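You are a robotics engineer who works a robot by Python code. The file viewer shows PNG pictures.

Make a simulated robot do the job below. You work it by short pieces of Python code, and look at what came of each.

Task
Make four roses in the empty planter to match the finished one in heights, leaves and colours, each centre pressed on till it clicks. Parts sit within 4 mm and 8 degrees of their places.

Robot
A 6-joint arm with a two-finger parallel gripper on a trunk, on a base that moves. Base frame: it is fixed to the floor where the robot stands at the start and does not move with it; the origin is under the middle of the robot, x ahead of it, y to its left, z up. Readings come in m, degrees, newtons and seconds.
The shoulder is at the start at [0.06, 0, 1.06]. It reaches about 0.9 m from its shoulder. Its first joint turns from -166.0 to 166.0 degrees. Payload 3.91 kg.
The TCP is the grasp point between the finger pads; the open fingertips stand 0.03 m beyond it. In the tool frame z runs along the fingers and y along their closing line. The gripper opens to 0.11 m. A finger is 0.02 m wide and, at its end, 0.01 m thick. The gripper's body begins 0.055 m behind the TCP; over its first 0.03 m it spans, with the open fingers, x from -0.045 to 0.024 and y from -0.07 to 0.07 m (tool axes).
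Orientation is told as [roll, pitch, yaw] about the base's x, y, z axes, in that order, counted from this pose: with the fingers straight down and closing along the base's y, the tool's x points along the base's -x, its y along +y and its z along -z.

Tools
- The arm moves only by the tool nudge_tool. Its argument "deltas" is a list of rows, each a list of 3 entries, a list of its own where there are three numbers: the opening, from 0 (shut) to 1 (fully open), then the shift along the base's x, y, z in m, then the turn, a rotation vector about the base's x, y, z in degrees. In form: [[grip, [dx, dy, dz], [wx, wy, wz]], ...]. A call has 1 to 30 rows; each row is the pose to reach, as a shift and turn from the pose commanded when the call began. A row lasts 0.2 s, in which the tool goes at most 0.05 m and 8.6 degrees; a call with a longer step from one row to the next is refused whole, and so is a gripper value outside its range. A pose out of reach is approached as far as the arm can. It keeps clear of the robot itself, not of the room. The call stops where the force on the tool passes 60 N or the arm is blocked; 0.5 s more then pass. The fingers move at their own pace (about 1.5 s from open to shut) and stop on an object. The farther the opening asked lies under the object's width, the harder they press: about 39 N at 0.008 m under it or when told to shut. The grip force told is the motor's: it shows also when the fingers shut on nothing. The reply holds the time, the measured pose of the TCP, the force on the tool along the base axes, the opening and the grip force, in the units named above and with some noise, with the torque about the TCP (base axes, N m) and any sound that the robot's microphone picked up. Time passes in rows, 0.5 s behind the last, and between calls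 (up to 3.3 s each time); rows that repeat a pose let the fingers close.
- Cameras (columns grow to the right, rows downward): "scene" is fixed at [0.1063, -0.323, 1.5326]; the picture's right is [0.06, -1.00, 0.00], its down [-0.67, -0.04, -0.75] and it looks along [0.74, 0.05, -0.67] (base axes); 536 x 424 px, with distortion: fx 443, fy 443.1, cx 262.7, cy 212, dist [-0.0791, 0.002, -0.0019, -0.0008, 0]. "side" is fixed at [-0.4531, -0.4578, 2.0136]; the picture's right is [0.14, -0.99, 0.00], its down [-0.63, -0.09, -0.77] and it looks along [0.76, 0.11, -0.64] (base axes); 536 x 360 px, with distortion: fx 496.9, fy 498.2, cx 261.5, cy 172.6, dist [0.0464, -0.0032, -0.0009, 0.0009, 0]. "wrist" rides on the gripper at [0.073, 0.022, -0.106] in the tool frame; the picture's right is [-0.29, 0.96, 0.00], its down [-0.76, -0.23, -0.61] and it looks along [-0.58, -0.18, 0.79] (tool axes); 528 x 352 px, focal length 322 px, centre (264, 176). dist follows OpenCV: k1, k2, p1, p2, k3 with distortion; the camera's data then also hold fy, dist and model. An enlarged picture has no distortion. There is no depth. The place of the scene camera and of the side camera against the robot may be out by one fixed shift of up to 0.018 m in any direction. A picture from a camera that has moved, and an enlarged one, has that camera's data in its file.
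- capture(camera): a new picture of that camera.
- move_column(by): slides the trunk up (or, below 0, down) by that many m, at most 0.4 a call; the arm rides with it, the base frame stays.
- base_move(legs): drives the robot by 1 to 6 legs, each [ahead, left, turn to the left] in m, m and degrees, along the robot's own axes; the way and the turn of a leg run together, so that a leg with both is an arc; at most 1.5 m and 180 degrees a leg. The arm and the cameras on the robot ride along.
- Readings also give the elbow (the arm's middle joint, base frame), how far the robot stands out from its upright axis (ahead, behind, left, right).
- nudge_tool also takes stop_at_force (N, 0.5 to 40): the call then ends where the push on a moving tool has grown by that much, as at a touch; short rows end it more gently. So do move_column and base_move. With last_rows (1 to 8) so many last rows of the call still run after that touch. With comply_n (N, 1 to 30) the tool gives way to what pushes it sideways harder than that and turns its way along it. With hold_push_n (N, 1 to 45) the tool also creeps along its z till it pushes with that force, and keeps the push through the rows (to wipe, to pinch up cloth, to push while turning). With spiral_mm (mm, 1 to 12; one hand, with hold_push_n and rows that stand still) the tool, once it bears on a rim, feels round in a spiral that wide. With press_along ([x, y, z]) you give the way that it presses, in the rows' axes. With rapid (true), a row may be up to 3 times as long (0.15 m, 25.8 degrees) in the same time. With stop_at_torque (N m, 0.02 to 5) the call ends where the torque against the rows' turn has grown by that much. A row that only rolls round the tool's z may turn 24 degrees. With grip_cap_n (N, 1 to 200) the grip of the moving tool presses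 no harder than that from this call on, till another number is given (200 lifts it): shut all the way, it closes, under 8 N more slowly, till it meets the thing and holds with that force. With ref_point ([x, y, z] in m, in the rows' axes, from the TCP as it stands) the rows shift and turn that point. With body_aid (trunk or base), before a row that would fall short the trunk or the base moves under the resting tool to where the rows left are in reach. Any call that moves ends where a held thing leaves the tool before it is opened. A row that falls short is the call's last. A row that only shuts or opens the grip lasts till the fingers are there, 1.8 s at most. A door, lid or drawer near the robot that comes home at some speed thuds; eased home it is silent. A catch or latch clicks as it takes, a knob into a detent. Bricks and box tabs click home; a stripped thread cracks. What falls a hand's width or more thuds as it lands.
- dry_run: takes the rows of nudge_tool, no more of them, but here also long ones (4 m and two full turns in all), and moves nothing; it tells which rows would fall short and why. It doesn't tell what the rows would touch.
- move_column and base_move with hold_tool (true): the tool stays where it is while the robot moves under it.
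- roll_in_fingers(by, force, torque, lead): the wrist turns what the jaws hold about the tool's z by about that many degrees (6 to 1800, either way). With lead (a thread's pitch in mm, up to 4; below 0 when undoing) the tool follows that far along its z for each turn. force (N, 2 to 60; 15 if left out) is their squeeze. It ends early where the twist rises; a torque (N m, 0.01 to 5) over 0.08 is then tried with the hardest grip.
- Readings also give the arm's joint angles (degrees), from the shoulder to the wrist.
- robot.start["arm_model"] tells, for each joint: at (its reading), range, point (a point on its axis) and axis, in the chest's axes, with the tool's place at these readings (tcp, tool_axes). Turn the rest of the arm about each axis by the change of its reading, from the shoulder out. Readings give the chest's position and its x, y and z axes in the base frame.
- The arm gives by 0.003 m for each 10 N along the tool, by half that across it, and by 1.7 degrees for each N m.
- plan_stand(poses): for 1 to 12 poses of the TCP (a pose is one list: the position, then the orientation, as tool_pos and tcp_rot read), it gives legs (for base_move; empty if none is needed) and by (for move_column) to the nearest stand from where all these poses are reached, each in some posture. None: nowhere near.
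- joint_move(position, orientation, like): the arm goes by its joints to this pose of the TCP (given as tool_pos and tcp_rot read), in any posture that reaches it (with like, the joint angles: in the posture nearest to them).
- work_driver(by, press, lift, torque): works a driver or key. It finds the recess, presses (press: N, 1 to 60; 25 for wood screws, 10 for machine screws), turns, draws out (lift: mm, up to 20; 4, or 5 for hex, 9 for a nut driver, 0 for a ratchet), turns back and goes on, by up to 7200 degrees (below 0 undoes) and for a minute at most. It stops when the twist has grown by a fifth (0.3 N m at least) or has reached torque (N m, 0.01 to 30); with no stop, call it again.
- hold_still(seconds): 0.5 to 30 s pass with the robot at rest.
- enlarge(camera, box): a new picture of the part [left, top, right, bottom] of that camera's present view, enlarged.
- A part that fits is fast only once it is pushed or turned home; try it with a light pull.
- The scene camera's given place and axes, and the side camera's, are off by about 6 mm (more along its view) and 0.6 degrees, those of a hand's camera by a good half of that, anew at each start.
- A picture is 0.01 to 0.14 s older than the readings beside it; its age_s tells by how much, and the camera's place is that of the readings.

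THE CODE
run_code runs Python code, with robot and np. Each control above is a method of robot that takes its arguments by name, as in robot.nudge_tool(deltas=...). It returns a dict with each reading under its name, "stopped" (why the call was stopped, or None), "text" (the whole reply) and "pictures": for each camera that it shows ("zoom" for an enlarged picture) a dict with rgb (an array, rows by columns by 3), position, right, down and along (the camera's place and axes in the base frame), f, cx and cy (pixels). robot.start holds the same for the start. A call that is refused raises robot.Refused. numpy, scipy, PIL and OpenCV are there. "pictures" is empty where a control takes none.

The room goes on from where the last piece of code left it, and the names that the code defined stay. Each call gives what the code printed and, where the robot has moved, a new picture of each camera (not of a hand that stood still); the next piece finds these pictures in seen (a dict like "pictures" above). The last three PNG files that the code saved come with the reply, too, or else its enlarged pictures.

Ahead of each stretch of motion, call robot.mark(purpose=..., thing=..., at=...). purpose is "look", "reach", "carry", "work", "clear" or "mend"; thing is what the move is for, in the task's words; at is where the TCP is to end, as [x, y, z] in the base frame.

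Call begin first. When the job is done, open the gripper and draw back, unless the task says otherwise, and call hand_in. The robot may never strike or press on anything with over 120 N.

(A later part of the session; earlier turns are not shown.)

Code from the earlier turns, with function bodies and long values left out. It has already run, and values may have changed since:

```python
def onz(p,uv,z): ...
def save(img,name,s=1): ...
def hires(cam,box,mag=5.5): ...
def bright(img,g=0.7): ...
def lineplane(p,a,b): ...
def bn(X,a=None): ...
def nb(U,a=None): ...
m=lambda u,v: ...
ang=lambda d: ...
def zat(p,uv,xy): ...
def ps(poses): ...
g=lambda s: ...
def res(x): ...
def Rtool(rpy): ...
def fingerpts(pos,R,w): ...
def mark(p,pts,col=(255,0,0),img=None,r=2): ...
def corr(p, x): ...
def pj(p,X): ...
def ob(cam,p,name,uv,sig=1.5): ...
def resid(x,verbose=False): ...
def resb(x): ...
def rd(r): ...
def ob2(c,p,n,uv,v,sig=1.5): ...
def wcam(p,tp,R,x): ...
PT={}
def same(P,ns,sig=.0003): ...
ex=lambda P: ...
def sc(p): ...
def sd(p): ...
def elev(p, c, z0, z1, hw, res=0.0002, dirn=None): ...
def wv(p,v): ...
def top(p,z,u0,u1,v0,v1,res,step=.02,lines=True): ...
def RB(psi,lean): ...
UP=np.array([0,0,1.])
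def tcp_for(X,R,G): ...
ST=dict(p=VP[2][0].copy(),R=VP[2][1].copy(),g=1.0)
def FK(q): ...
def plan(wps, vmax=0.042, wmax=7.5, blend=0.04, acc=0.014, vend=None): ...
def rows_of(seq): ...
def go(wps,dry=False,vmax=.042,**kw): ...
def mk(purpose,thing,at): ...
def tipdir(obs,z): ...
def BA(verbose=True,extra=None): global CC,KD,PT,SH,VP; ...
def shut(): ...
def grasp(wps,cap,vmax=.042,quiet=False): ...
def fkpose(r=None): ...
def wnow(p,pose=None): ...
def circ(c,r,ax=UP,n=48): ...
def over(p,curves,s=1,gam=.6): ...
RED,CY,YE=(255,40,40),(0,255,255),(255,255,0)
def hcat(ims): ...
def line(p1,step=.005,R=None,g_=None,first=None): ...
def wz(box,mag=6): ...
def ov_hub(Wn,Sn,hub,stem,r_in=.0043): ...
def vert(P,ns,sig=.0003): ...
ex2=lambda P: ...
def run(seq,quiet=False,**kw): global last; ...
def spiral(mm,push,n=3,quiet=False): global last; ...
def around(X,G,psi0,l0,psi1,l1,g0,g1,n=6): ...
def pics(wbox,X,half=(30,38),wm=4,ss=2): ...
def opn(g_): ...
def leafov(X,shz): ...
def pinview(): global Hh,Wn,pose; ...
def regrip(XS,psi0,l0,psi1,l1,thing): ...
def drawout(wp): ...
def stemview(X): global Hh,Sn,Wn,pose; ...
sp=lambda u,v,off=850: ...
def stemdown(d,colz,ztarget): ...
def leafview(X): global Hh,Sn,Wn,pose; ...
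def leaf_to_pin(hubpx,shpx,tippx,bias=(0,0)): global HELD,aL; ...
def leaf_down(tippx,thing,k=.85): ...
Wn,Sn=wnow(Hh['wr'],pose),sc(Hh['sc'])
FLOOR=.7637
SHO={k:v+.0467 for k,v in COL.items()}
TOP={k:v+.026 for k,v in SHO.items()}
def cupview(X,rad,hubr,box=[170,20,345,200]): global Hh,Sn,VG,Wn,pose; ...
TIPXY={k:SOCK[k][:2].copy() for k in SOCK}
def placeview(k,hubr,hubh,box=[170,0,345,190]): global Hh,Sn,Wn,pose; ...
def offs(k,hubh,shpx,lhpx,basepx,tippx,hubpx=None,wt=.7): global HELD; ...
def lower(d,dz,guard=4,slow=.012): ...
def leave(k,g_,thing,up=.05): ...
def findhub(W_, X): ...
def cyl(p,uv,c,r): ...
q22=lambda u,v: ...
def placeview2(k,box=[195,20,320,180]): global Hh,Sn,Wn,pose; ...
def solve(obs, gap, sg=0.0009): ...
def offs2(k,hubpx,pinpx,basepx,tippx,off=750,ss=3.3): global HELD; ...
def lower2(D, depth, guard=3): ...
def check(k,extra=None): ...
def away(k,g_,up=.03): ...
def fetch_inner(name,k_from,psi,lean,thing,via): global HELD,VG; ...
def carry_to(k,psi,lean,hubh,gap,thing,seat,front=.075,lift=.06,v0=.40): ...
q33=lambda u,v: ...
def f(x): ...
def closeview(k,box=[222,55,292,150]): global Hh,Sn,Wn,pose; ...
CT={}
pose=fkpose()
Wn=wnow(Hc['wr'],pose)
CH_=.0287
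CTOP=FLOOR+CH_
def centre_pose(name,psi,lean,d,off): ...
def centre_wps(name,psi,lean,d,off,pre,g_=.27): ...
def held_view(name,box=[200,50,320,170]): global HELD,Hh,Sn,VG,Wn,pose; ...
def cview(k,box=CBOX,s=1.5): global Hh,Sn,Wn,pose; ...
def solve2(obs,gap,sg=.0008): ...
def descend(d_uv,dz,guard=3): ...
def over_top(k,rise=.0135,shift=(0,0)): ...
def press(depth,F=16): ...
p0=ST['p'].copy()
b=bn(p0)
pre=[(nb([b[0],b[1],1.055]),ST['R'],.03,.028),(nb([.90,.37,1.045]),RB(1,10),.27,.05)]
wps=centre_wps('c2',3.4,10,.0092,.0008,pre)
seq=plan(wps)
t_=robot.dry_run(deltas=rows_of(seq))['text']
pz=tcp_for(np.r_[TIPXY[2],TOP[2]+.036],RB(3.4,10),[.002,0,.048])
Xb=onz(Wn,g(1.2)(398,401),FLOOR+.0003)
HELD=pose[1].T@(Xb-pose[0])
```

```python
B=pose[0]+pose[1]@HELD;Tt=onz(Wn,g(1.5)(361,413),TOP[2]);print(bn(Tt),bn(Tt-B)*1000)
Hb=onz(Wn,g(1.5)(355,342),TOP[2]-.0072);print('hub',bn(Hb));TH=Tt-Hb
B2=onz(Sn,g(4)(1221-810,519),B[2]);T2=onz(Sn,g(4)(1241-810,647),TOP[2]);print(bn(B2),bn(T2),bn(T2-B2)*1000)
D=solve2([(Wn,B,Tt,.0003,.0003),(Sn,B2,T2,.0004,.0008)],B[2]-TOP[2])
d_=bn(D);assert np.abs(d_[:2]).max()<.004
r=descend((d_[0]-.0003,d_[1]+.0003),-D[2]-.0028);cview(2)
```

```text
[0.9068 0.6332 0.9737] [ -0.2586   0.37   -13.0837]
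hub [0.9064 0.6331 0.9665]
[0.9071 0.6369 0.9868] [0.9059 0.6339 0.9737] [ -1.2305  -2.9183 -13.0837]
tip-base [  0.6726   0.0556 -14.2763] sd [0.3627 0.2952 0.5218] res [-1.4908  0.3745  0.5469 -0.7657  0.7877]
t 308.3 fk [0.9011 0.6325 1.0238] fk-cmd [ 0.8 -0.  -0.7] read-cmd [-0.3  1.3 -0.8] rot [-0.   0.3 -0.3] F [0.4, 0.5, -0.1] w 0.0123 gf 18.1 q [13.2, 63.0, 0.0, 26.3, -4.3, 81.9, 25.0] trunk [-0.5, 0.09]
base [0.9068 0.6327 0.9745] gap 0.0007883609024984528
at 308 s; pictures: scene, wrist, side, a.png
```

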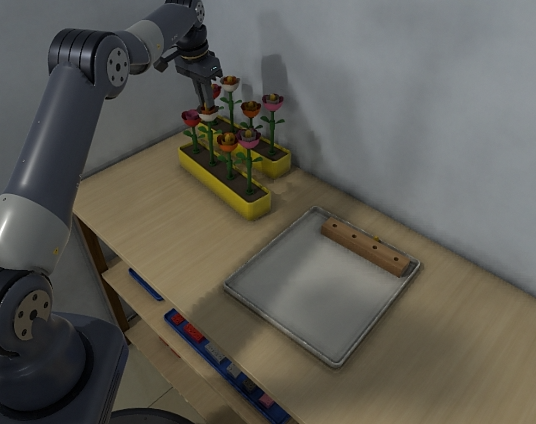

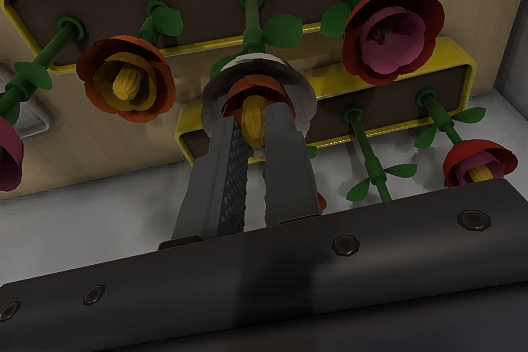

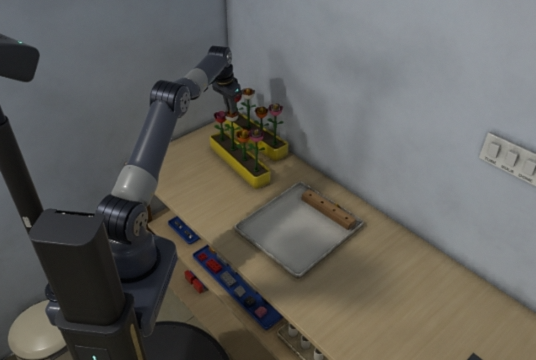

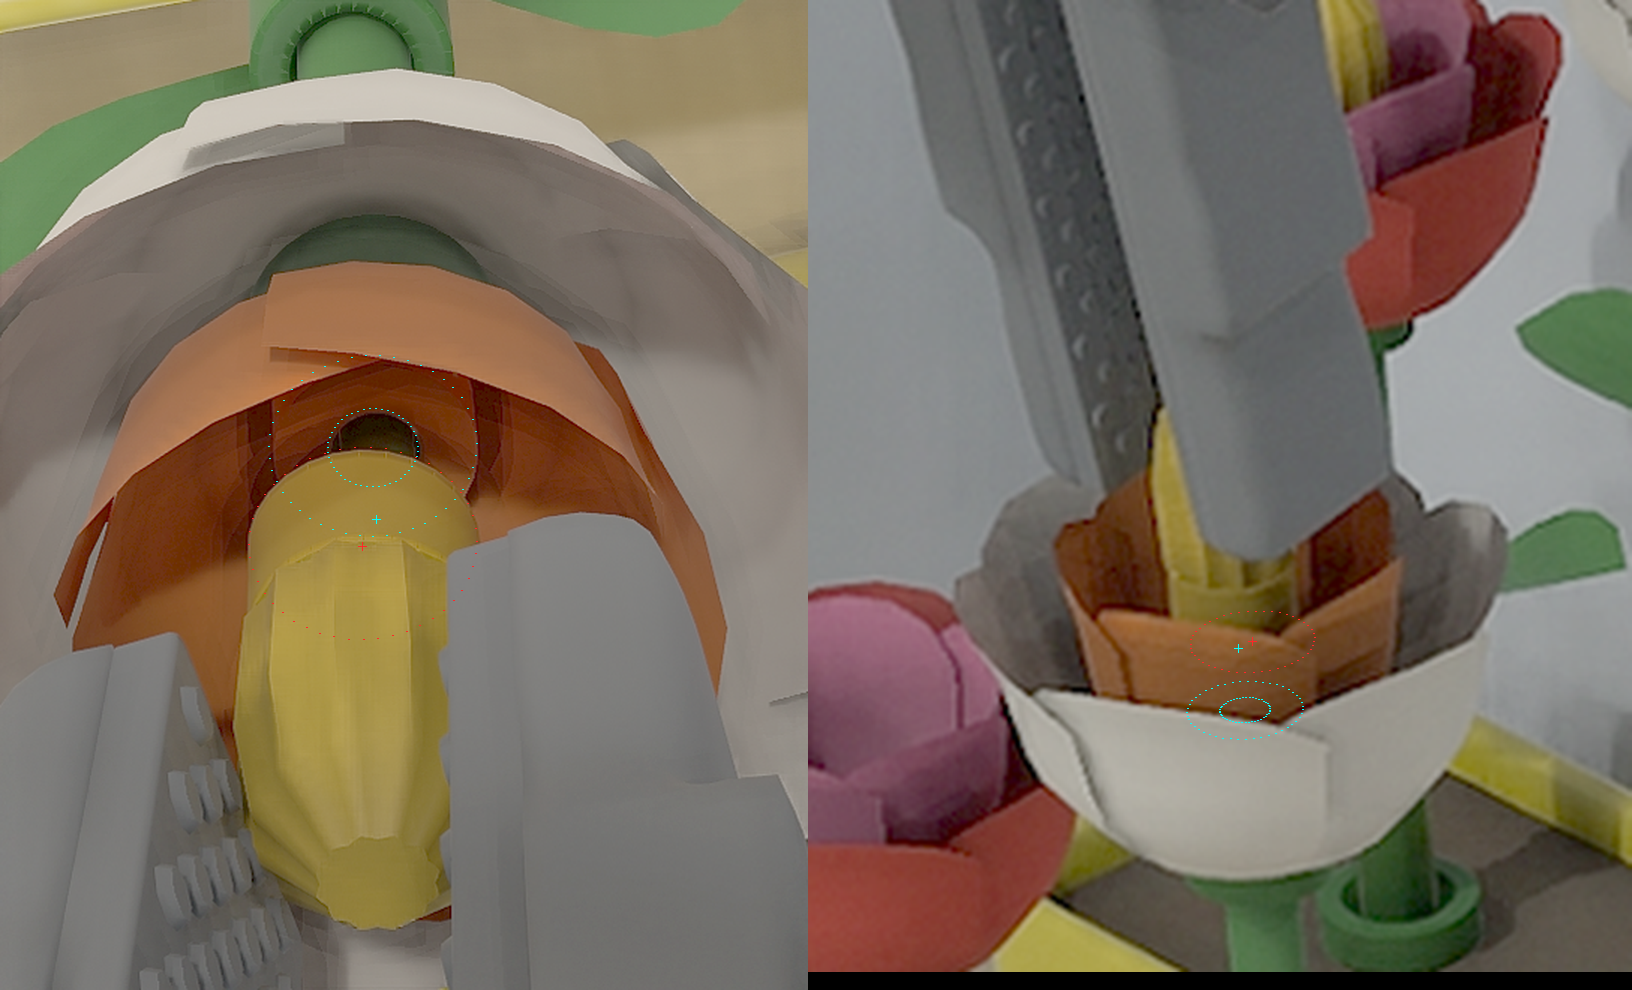

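```python
B=pose[0]+pose[1]@HELD;Tt=onz(Wn,g(1.5)(376,452),TOP[2]-.0072)+TH;print(bn(Tt),bn(Tt-B)*1000)
B2=onz(Sn,g(4)(1237-808,625),B[2]);T2=onz(Sn,g(4)(1239-808,647),TOP[2]);print(bn(B2),bn(T2),bn(T2-B2)*1000)
D=solve2([(Wn,B,Tt,.0003,.0003),(Sn,B2,T2,.0004,.0008)],B[2]-TOP[2])
```

```text
[0.9065 0.634  0.9737] [-0.2162  1.2502 -0.7884]
[0.9079 0.6365 0.9745] [0.9059 0.6339 0.9737] [-1.9561 -2.5254 -0.7884]
tip-base [ 0.5749  0.9836 -1.9222] sd [0.3668 0.2976 0.5169] res [-1.4173  0.3327  0.1502 -0.3423  1.3592]
at 308 s; pictures: none, as the robot has not moved
```

```python
p0=ST['p'].copy()+nb([.0004,.0007,0]);z0=fkpose()[0][2]
r=run([(p0-UP*z,ST['R'],0) for z in (.0003,.0009,.0017,.0026,.0036,.0048,.006,.0072)],stop_at_force=3);print('down',z0-fkpose()[0][2])
cview(2)
```

```text
t 310.1 fk [0.9019 0.633  1.0176] fk-cmd [ 1.2 -0.2  0.2] read-cmd [ 0.1  2.4 -2. ] rot [-0.1  0.2 -0.3] F [-0.5, 0.5, -0.1] w 0.0123 gf 18.5 q [13.2, 63.3, 0.0, 26.8, -4.3, 81.0, 25.0] trunk [-0.5, 0.09]
down 0.006267923231236816
base [0.9077 0.6332 0.9682] gap -0.005470820815385857
at 310 s; pictures: scene, wrist, side, a.png
```

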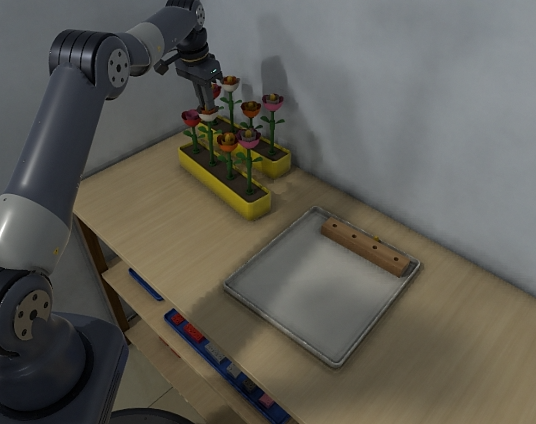

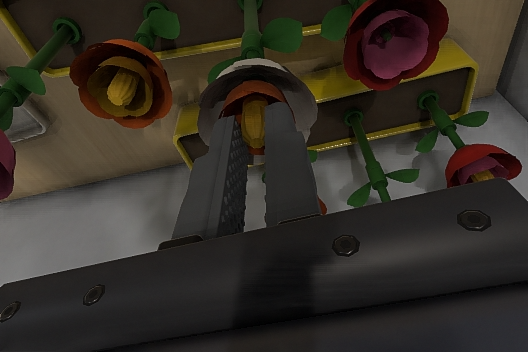

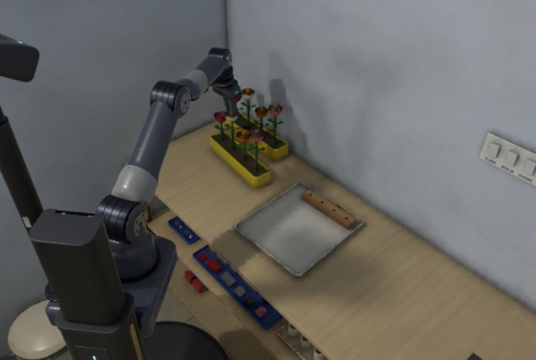

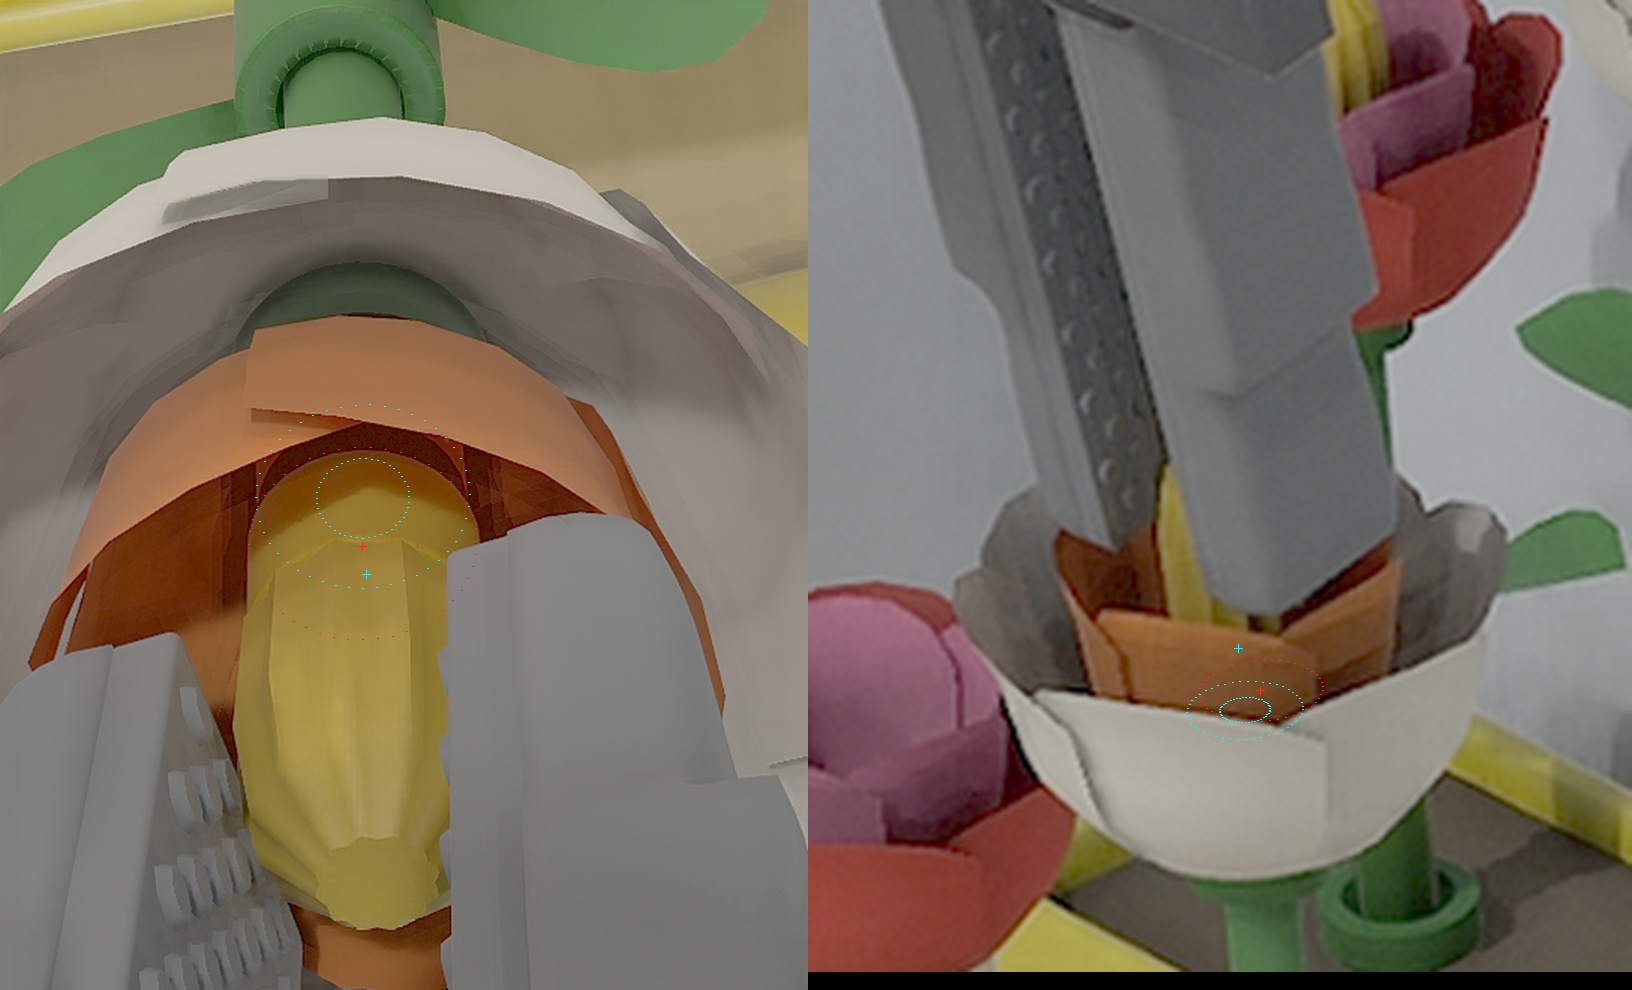

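```python
mk('work','centre of the white rose',ST['p']+UP*.005)
r=over_top(2,rise=.0115,shift=(-.0003,0));Hc=check(2)
```

```text
t 312.4 fk [0.9013 0.6326 1.028 ] fk-cmd [ 0.9 -0.6 -0.9] read-cmd [-0.5  2.1 -1.8] rot [-0.1  0.1 -0.3] F [0.5, -0.5, -0.6] w 0.0005 gf 0.0 q [13.2, 62.8, 0.0, 26.0, -4.3, 82.2, 24.9] trunk [-0.5, 0.09]
at 312 s; pictures: scene, wrist, side, a.png
```

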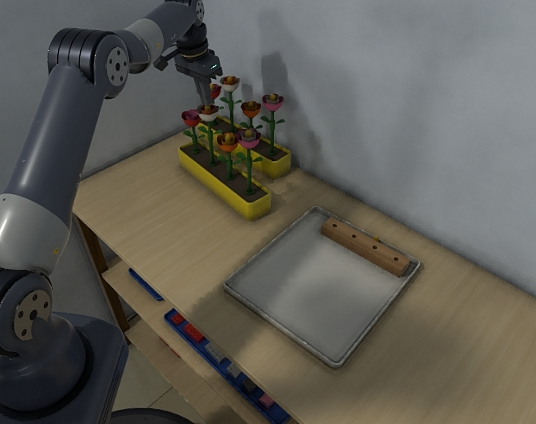

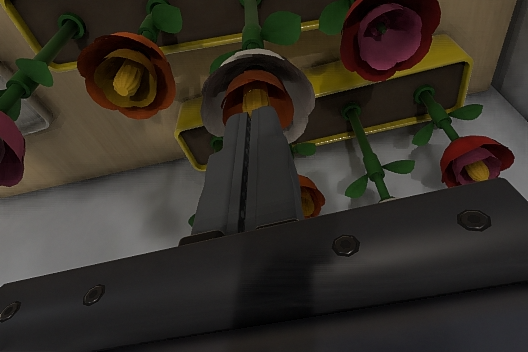

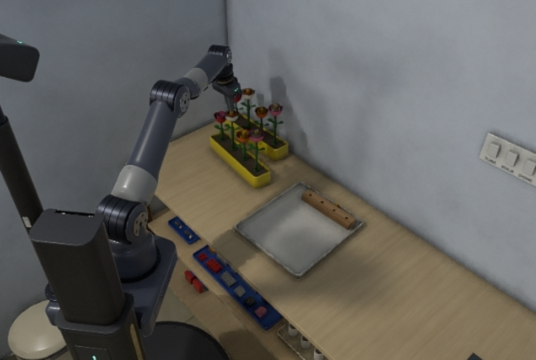

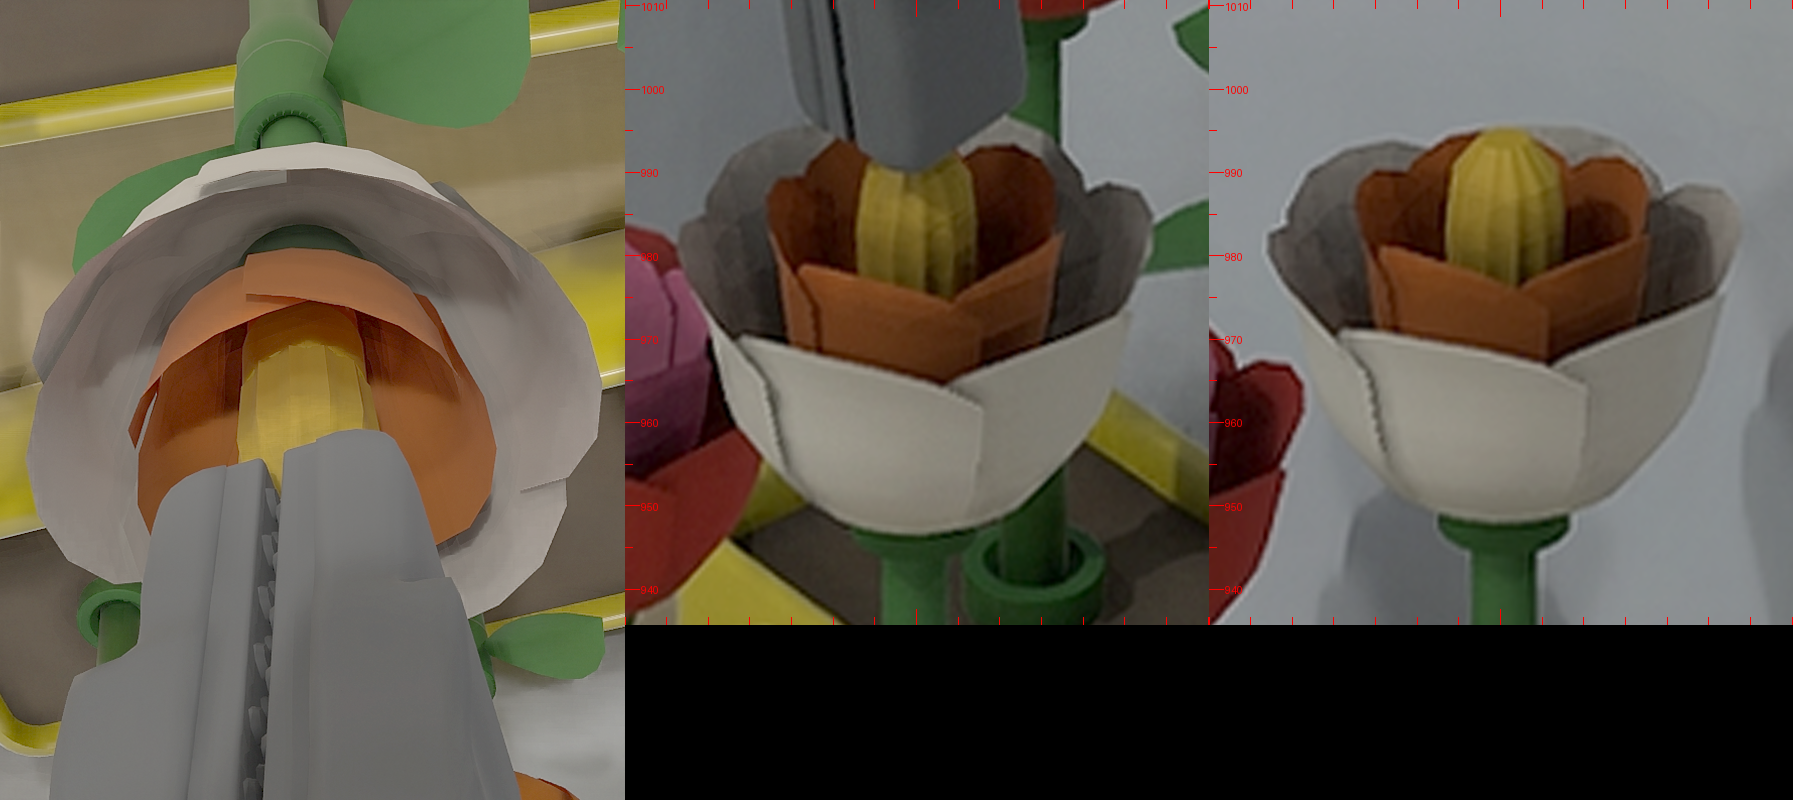

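```python
r=press(.013);Hc=check(2)
TS2=hires('scene',[350,215,410,265],mag=6);TD2=hires('side',[315,190,360,228],mag=6)
cv=[(circ(CT['c4'],.003),CY)]+[(PT[k],RED) for k in('hole2','hole3')]
save(hcat([over(sc(TS2),cv,2.6,.6),over(sd(TD2),cv,3.2,.6)]),'b.png')
```

```text
t 313.9 fk [0.9025 0.6333 1.023 ] fk-cmd [2.1 0.1 7.1] read-cmd [-0.8  2.9  6. ] rot [-0.2 -0.4 -0.4] F [-0.1, -0.5, 13.7] w 0.0005 gf 0.0 q [13.2, 62.8, 0.0, 26.9, -4.3, 80.8, 25.1] trunk [-0.5, 0.09]
['heard: snap']
['heard: snap']
at 314 s; pictures: scene, wrist, side, a.png, b.png
```

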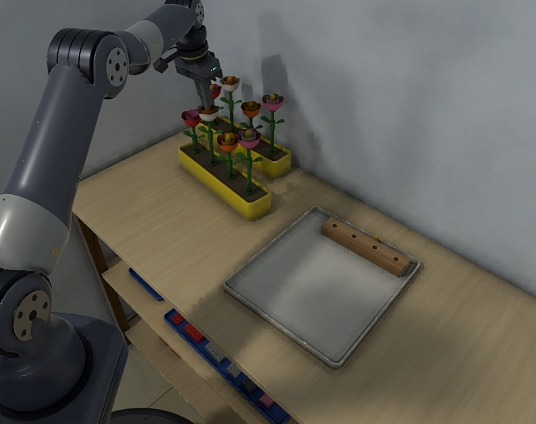

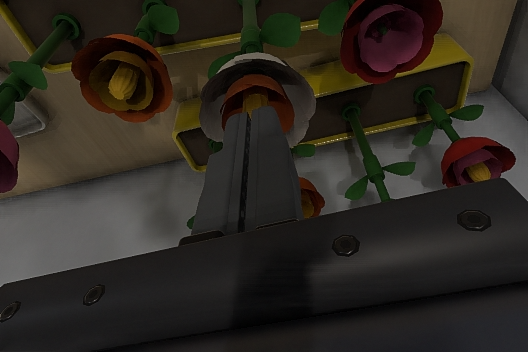

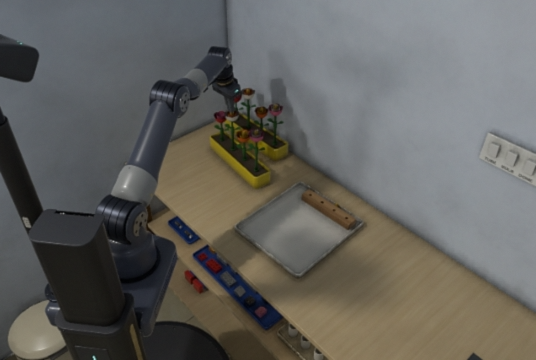

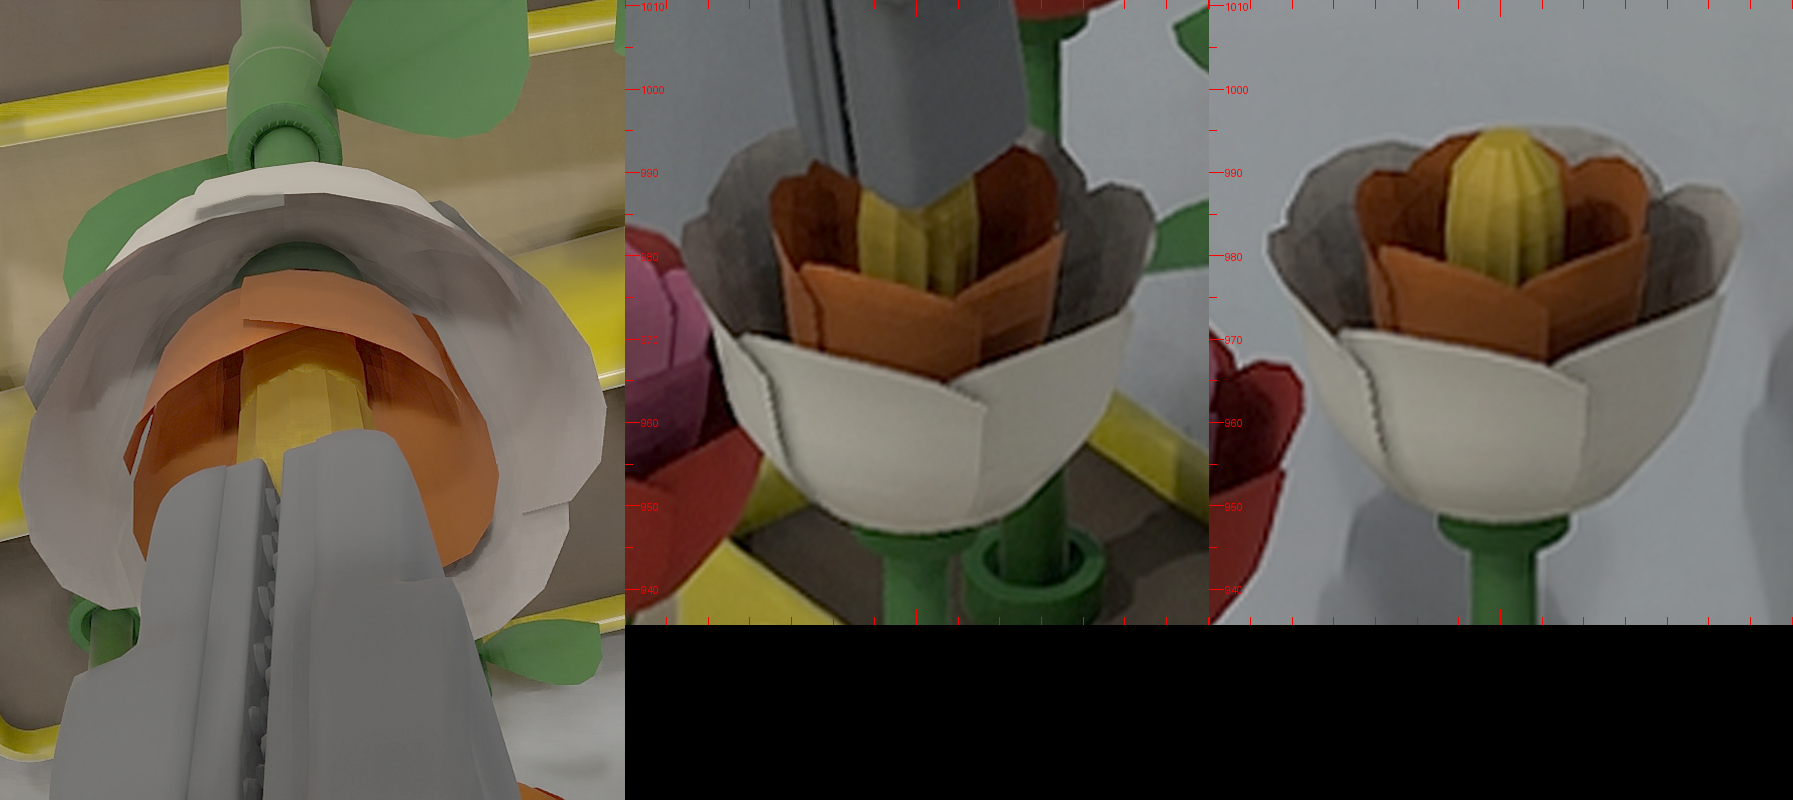

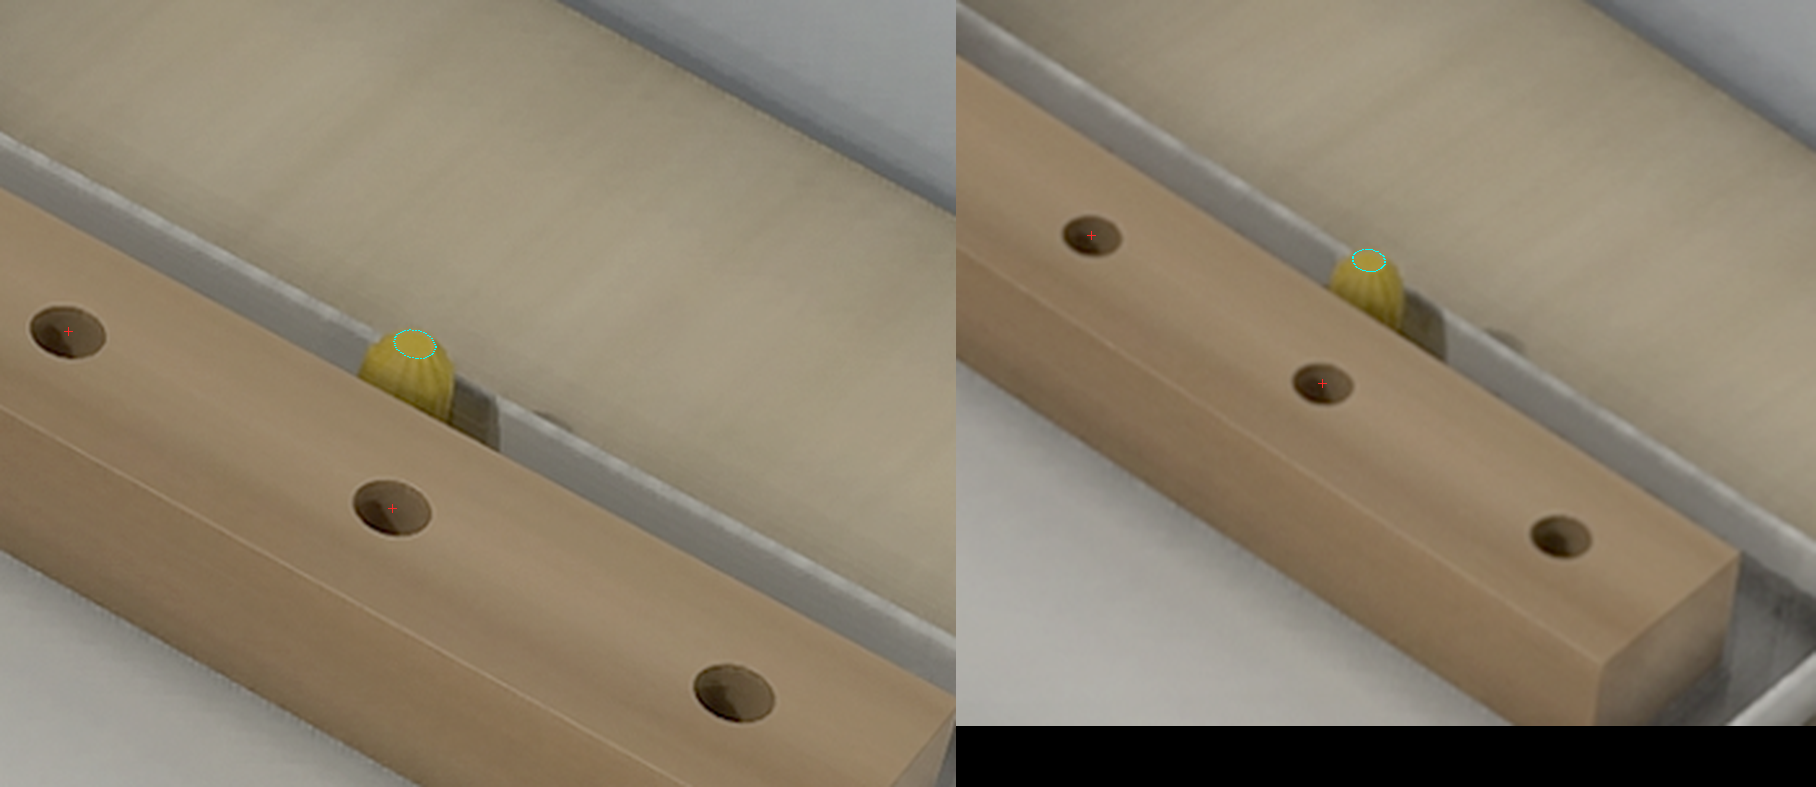

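```python
a=bn(onz(sc(TS2),g(2.6)(0,189),.7918));b=bn(onz(sc(TS2),g(2.6)(950,697),.7918));c4=bn(CT['c4'])
ub=np.interp(-c4[1],[-a[1],-b[1]],[a[0],b[0]]);print(a,b,'back face',ub,'c4',c4,'gap',c4[0]-ub,'ang',np.degrees(np.arctan2(b[0]-a[0],a[1]-b[1])))
p0=ST['p'].copy();b=bn(p0)
pg,Rg=centre_pose('c4',3.4,17,.0095,.0055)
wps=[(nb([b[0]-.003,b[1],1.056]),ST['R'],.02,.02),(nb([.90,.42,1.052]),RB(3.4,13),.27,.05),(pg+UP*.06,Rg,.27,.035),(pg+UP*.022,Rg,.27)]
seq=plan(wps);print(np.round([bn(s[0]) for s in seq],3))
print(robot.dry_run(deltas=rows_of(seq+[(pg,Rg,.27)]))['text'])
for ps in (20,32):
    R1=RB(ps,17);pz=tcp_for(np.r_[TIPXY[1],TOP[1]+.034],R1,[.009,0,.048]);print(ps,bn(pz),robot.dry_run(deltas=rows_of([(pz,R1,0),(pz-UP*.04,R1,0)]))['text'])
```

```text
[0.9854 0.2294 0.7918] [0.9945 0.0718 0.7918] back face 0.989110698579051 c4 [1.0009 0.1653 0.7922] gap 0.011802696572806859 ang 3.3196872809686875
[[0.9   0.633 1.024]
 [0.898 0.632 1.045]
 [0.898 0.602 1.055]
 [0.898 0.562 1.055]
 [0.899 0.522 1.054]
 [0.899 0.482 1.053]
 [0.901 0.443 1.05 ]
 [0.907 0.405 1.039]
 [0.918 0.372 1.019]
 [0.93  0.341 0.997]
 [0.942 0.31  0.975]
 [0.954 0.279 0.953]
 [0.966 0.248 0.931]
 [0.978 0.216 0.909]
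 [0.989 0.188 0.89 ]
 [0.996 0.17  0.87 ]
 [0.998 0.165 0.851]
 [0.998 0.165 0.839]
 [0.998 0.165 0.835]]
every row is in reach
20 [0.9066 0.7109 1.0062] every row is in reach
32 [0.9071 0.7099 1.0062] every row is in reach
at 314 s; pictures: scene, wrist, side
```

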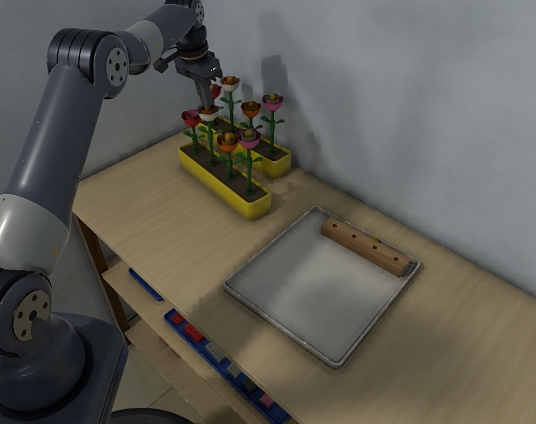

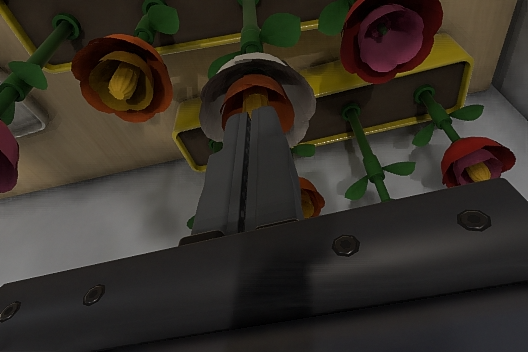

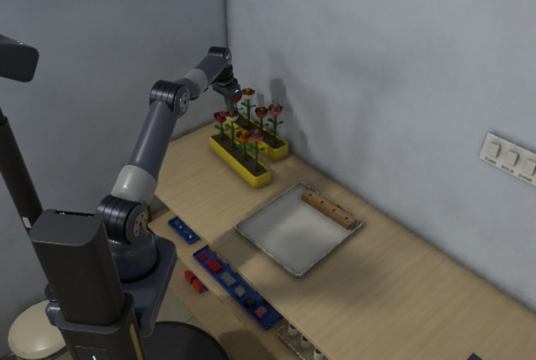

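```python
mk('reach','centre for the red rose',pg)
r=go(wps)
Hh=pics([190,30,330,170],CT['c4']+UP*.01,half=(20,22),wm=6);pose=fkpose();Wn,Sn=wnow(Hh['wr'],pose),sc(Hh['sc'])
ed=np.array([nb([0.9854+t*.0091,.2294-t*.1576,.7918]) for t in np.linspace(0,1,120)])
cv=[(circ(CT['c4'],.003),CY),(ed,RED)]
save(hcat([over(Wn,cv,1.1,.5),over(Sn,cv,3.4,.6)]),'a.png')
```

```text
t 318.8 fk [0.9978 0.1657 0.8351] fk-cmd [ 0.1  0.6 -0.2] read-cmd [ 0.8  2.  -0.9] rot [-0.   0.3  0. ] F [0.5, -0.1, -0.3] w 0.0295 gf 0.1 q [55.5, 79.5, 0.0, 27.0, 5.8, 57.6, -20.4] trunk [-0.5, 0.09]
at 319 s; pictures: scene, wrist, side, a.png
```

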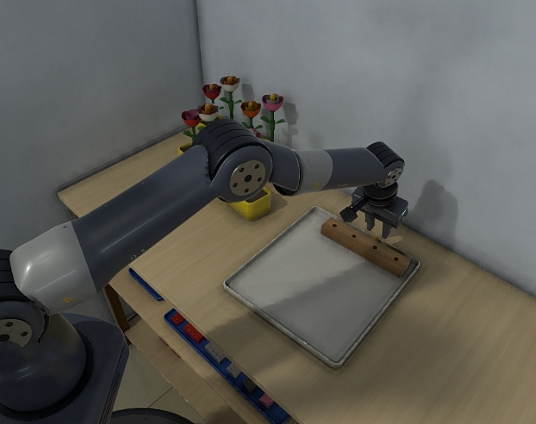

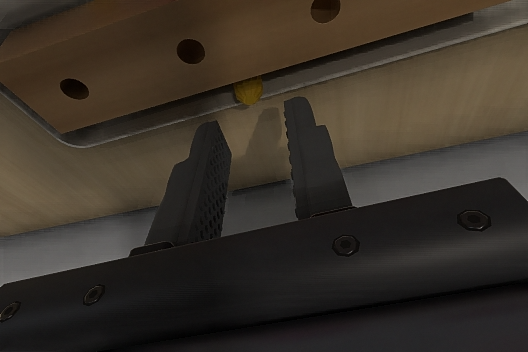

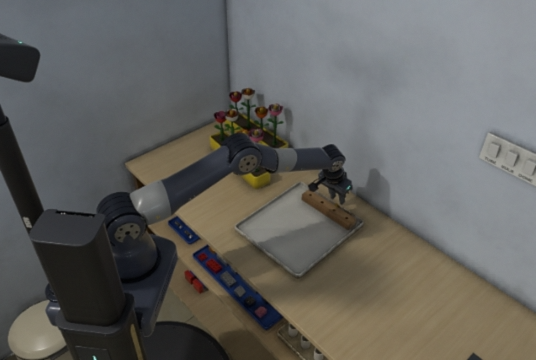

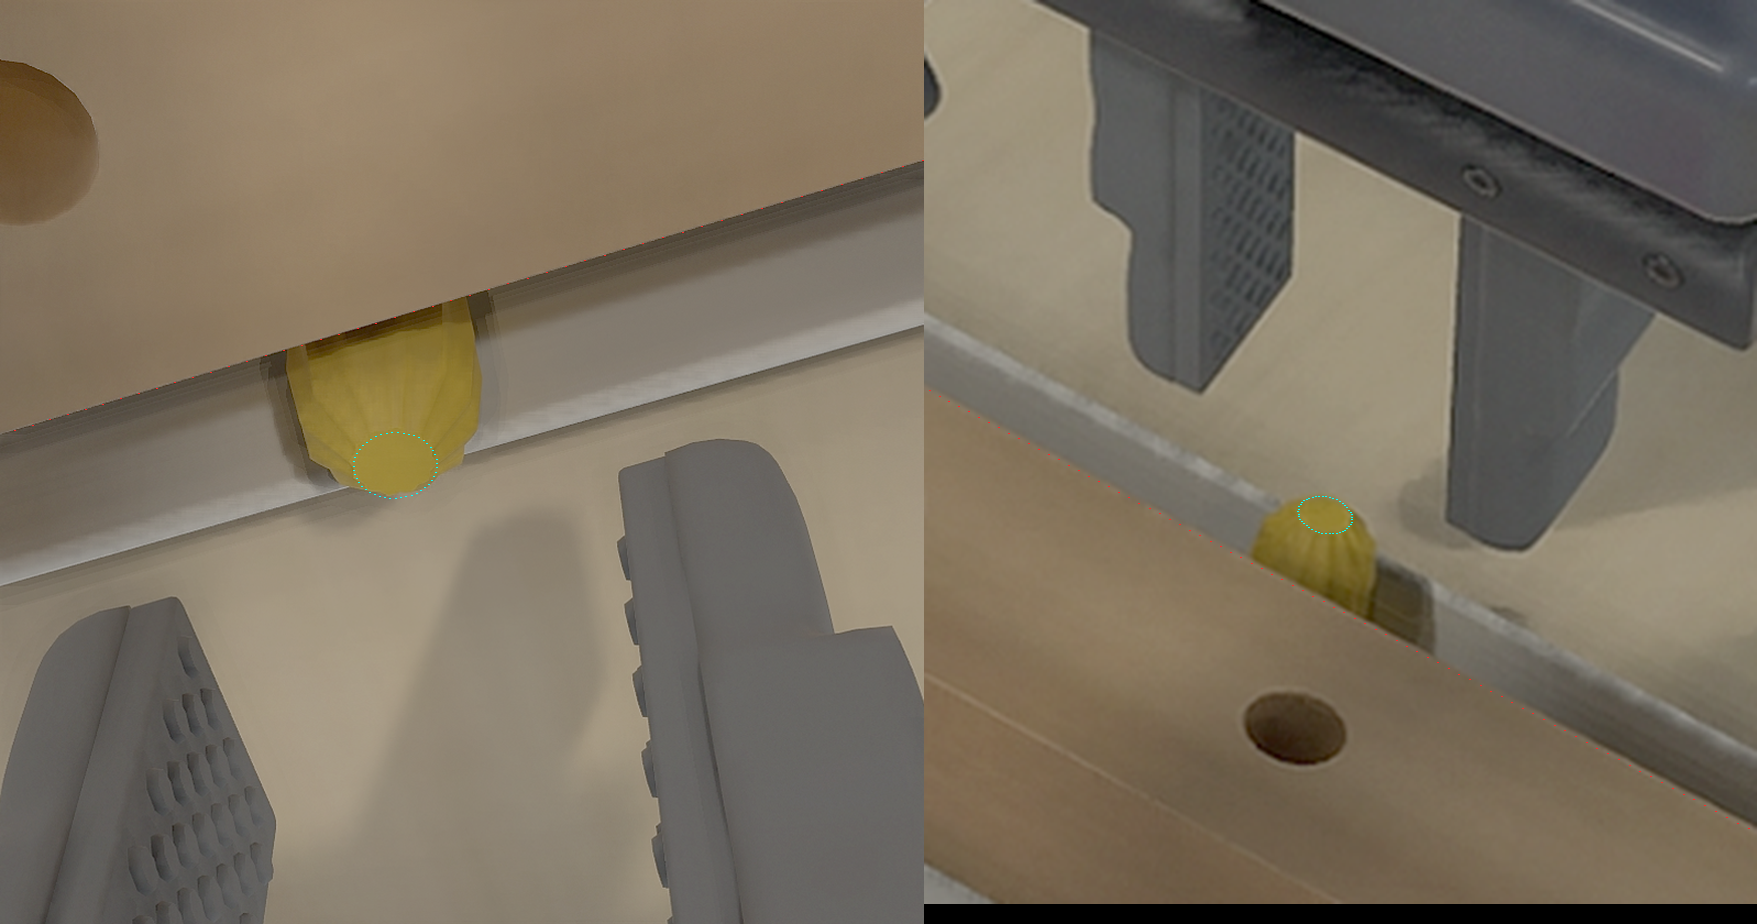

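```python
pg,Rg=centre_pose('c4',3.4,17,.0095,.0043);pg=pg+nb([0,-.0003,0])
r=run(line(pg,.0045),stop_at_force=3)
if not r['stopped']:
    r=run(shut(),grip_cap_n=20);held_view('c4')
```

```text
t 320.3 fk [0.9948 0.1653 0.812 ] fk-cmd [-1.7  0.6 -0.9] read-cmd [-0.9  1.6 -0.9] rot [0.1 0.4 0. ] F [-0.7, -0.6, 0.2] w 0.0295 gf 0.0 q [55.6, 81.2, 0.0, 27.6, 6.0, 55.4, -20.8] trunk [-0.5, 0.09]
t 321.7 fk [0.9959 0.1656 0.8124] fk-cmd [-0.5  0.8 -0.5] read-cmd [ 1.3  2.9 -1.8] rot [-0.1  0.1  0. ] F [0.9, 0.3, 0.3] w 0.0129 gf 18.4 q [55.6, 81.2, 0.0, 27.6, 6.2, 55.1, -20.9] trunk [-0.5, 0.09]
['mean force: [-0.08, -0.13, -0.02]']
HELD [ 9.5029 -0.454  47.995 ]
at 322 s; pictures: scene, wrist, side, a.png
```

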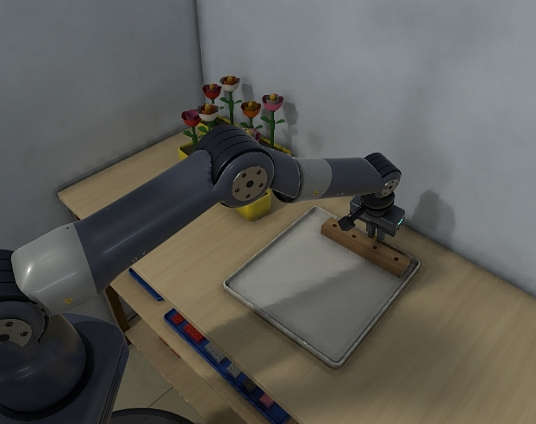

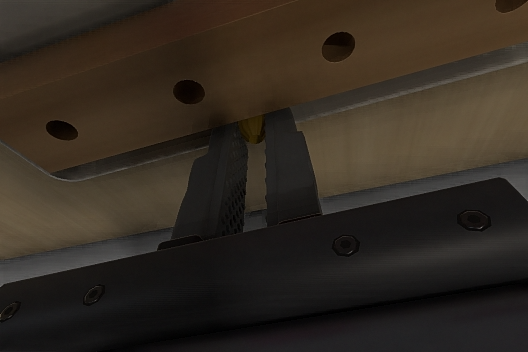

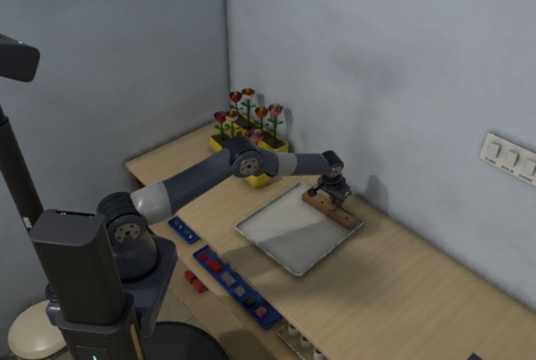

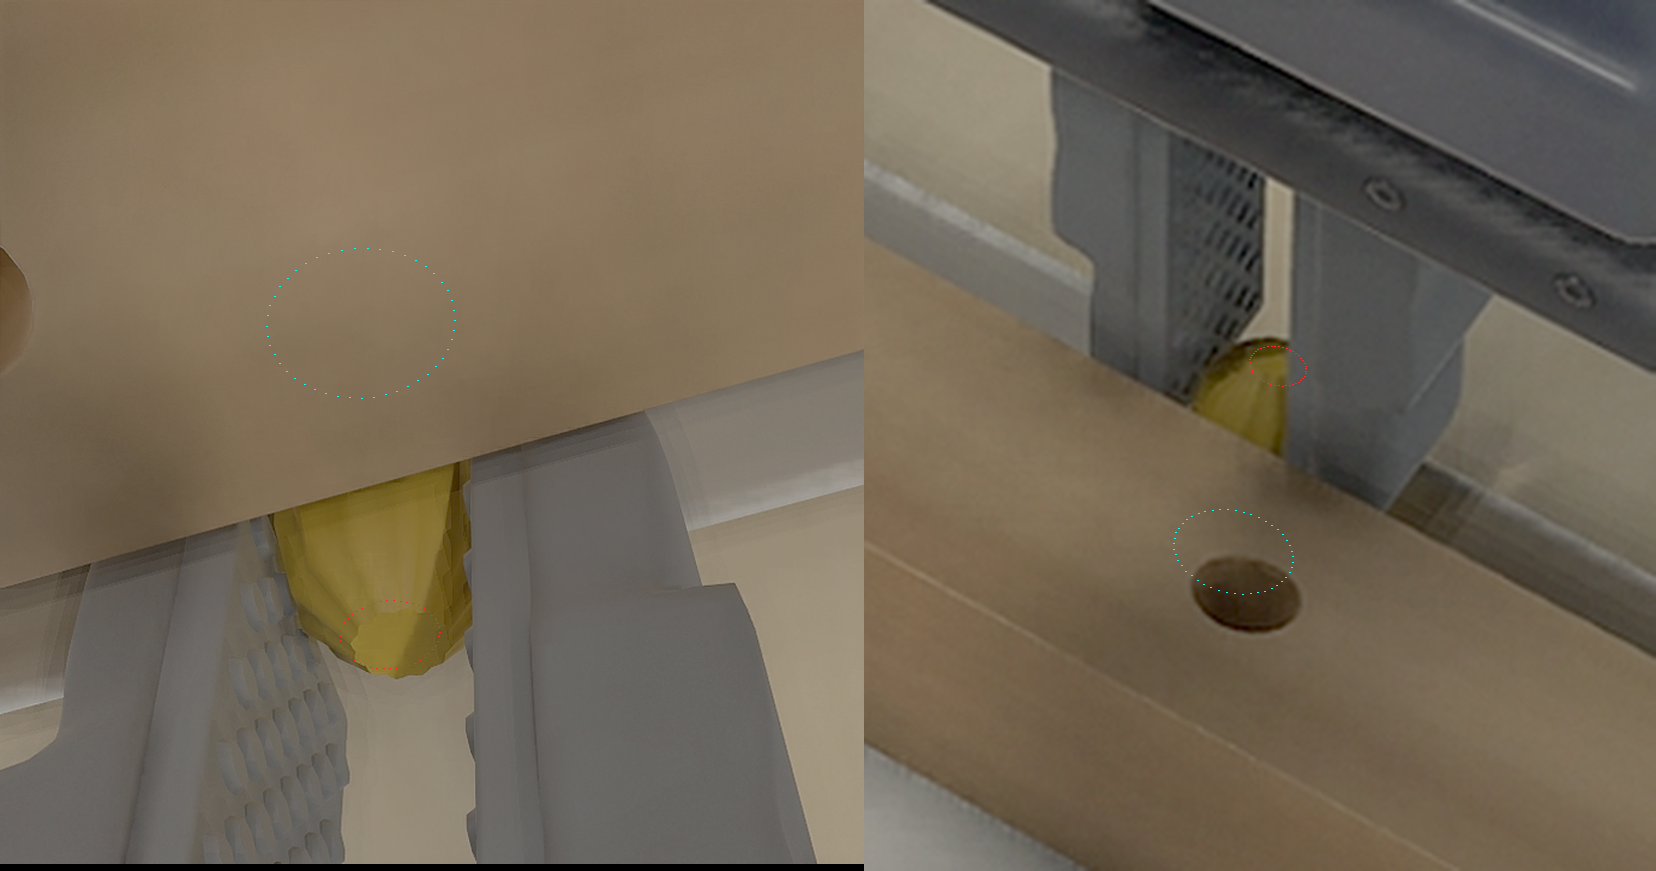

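```python
Xb=onz(Wn,g(1.2)(400,645),CTOP)-UP*CH_;HELD=pose[1].T@(Xb-pose[0]);print(HELD*1000,bn(np.r_[TIPXY[1],0]))
carry_to(1,27,17,0,.011,'centre for the red rose',SHO[1]+.022,lift=.08,front=.07,v0=.40)
cview(1)
```

```text
[ 8.5061 -0.1334 48.2993] [0.9117 0.7127 0.    ]
t 327.3 fk [0.907  0.7074 0.9849] fk-cmd [ 0.7 -1.5  0.5] read-cmd [-1.9  1.3 -0.1] rot [-0.   0.1 -0.2] F [-0.5, -0.8, 0.0] w 0.0129 gf 19.1 q [8.9, 68.0, 0.0, 24.2, -1.7, 71.0, 5.6] trunk [-0.5, 0.09]
base [0.9123 0.7099 0.9362] gap 0.01251805500192027
at 327 s; pictures: scene, wrist, side, a.png
```

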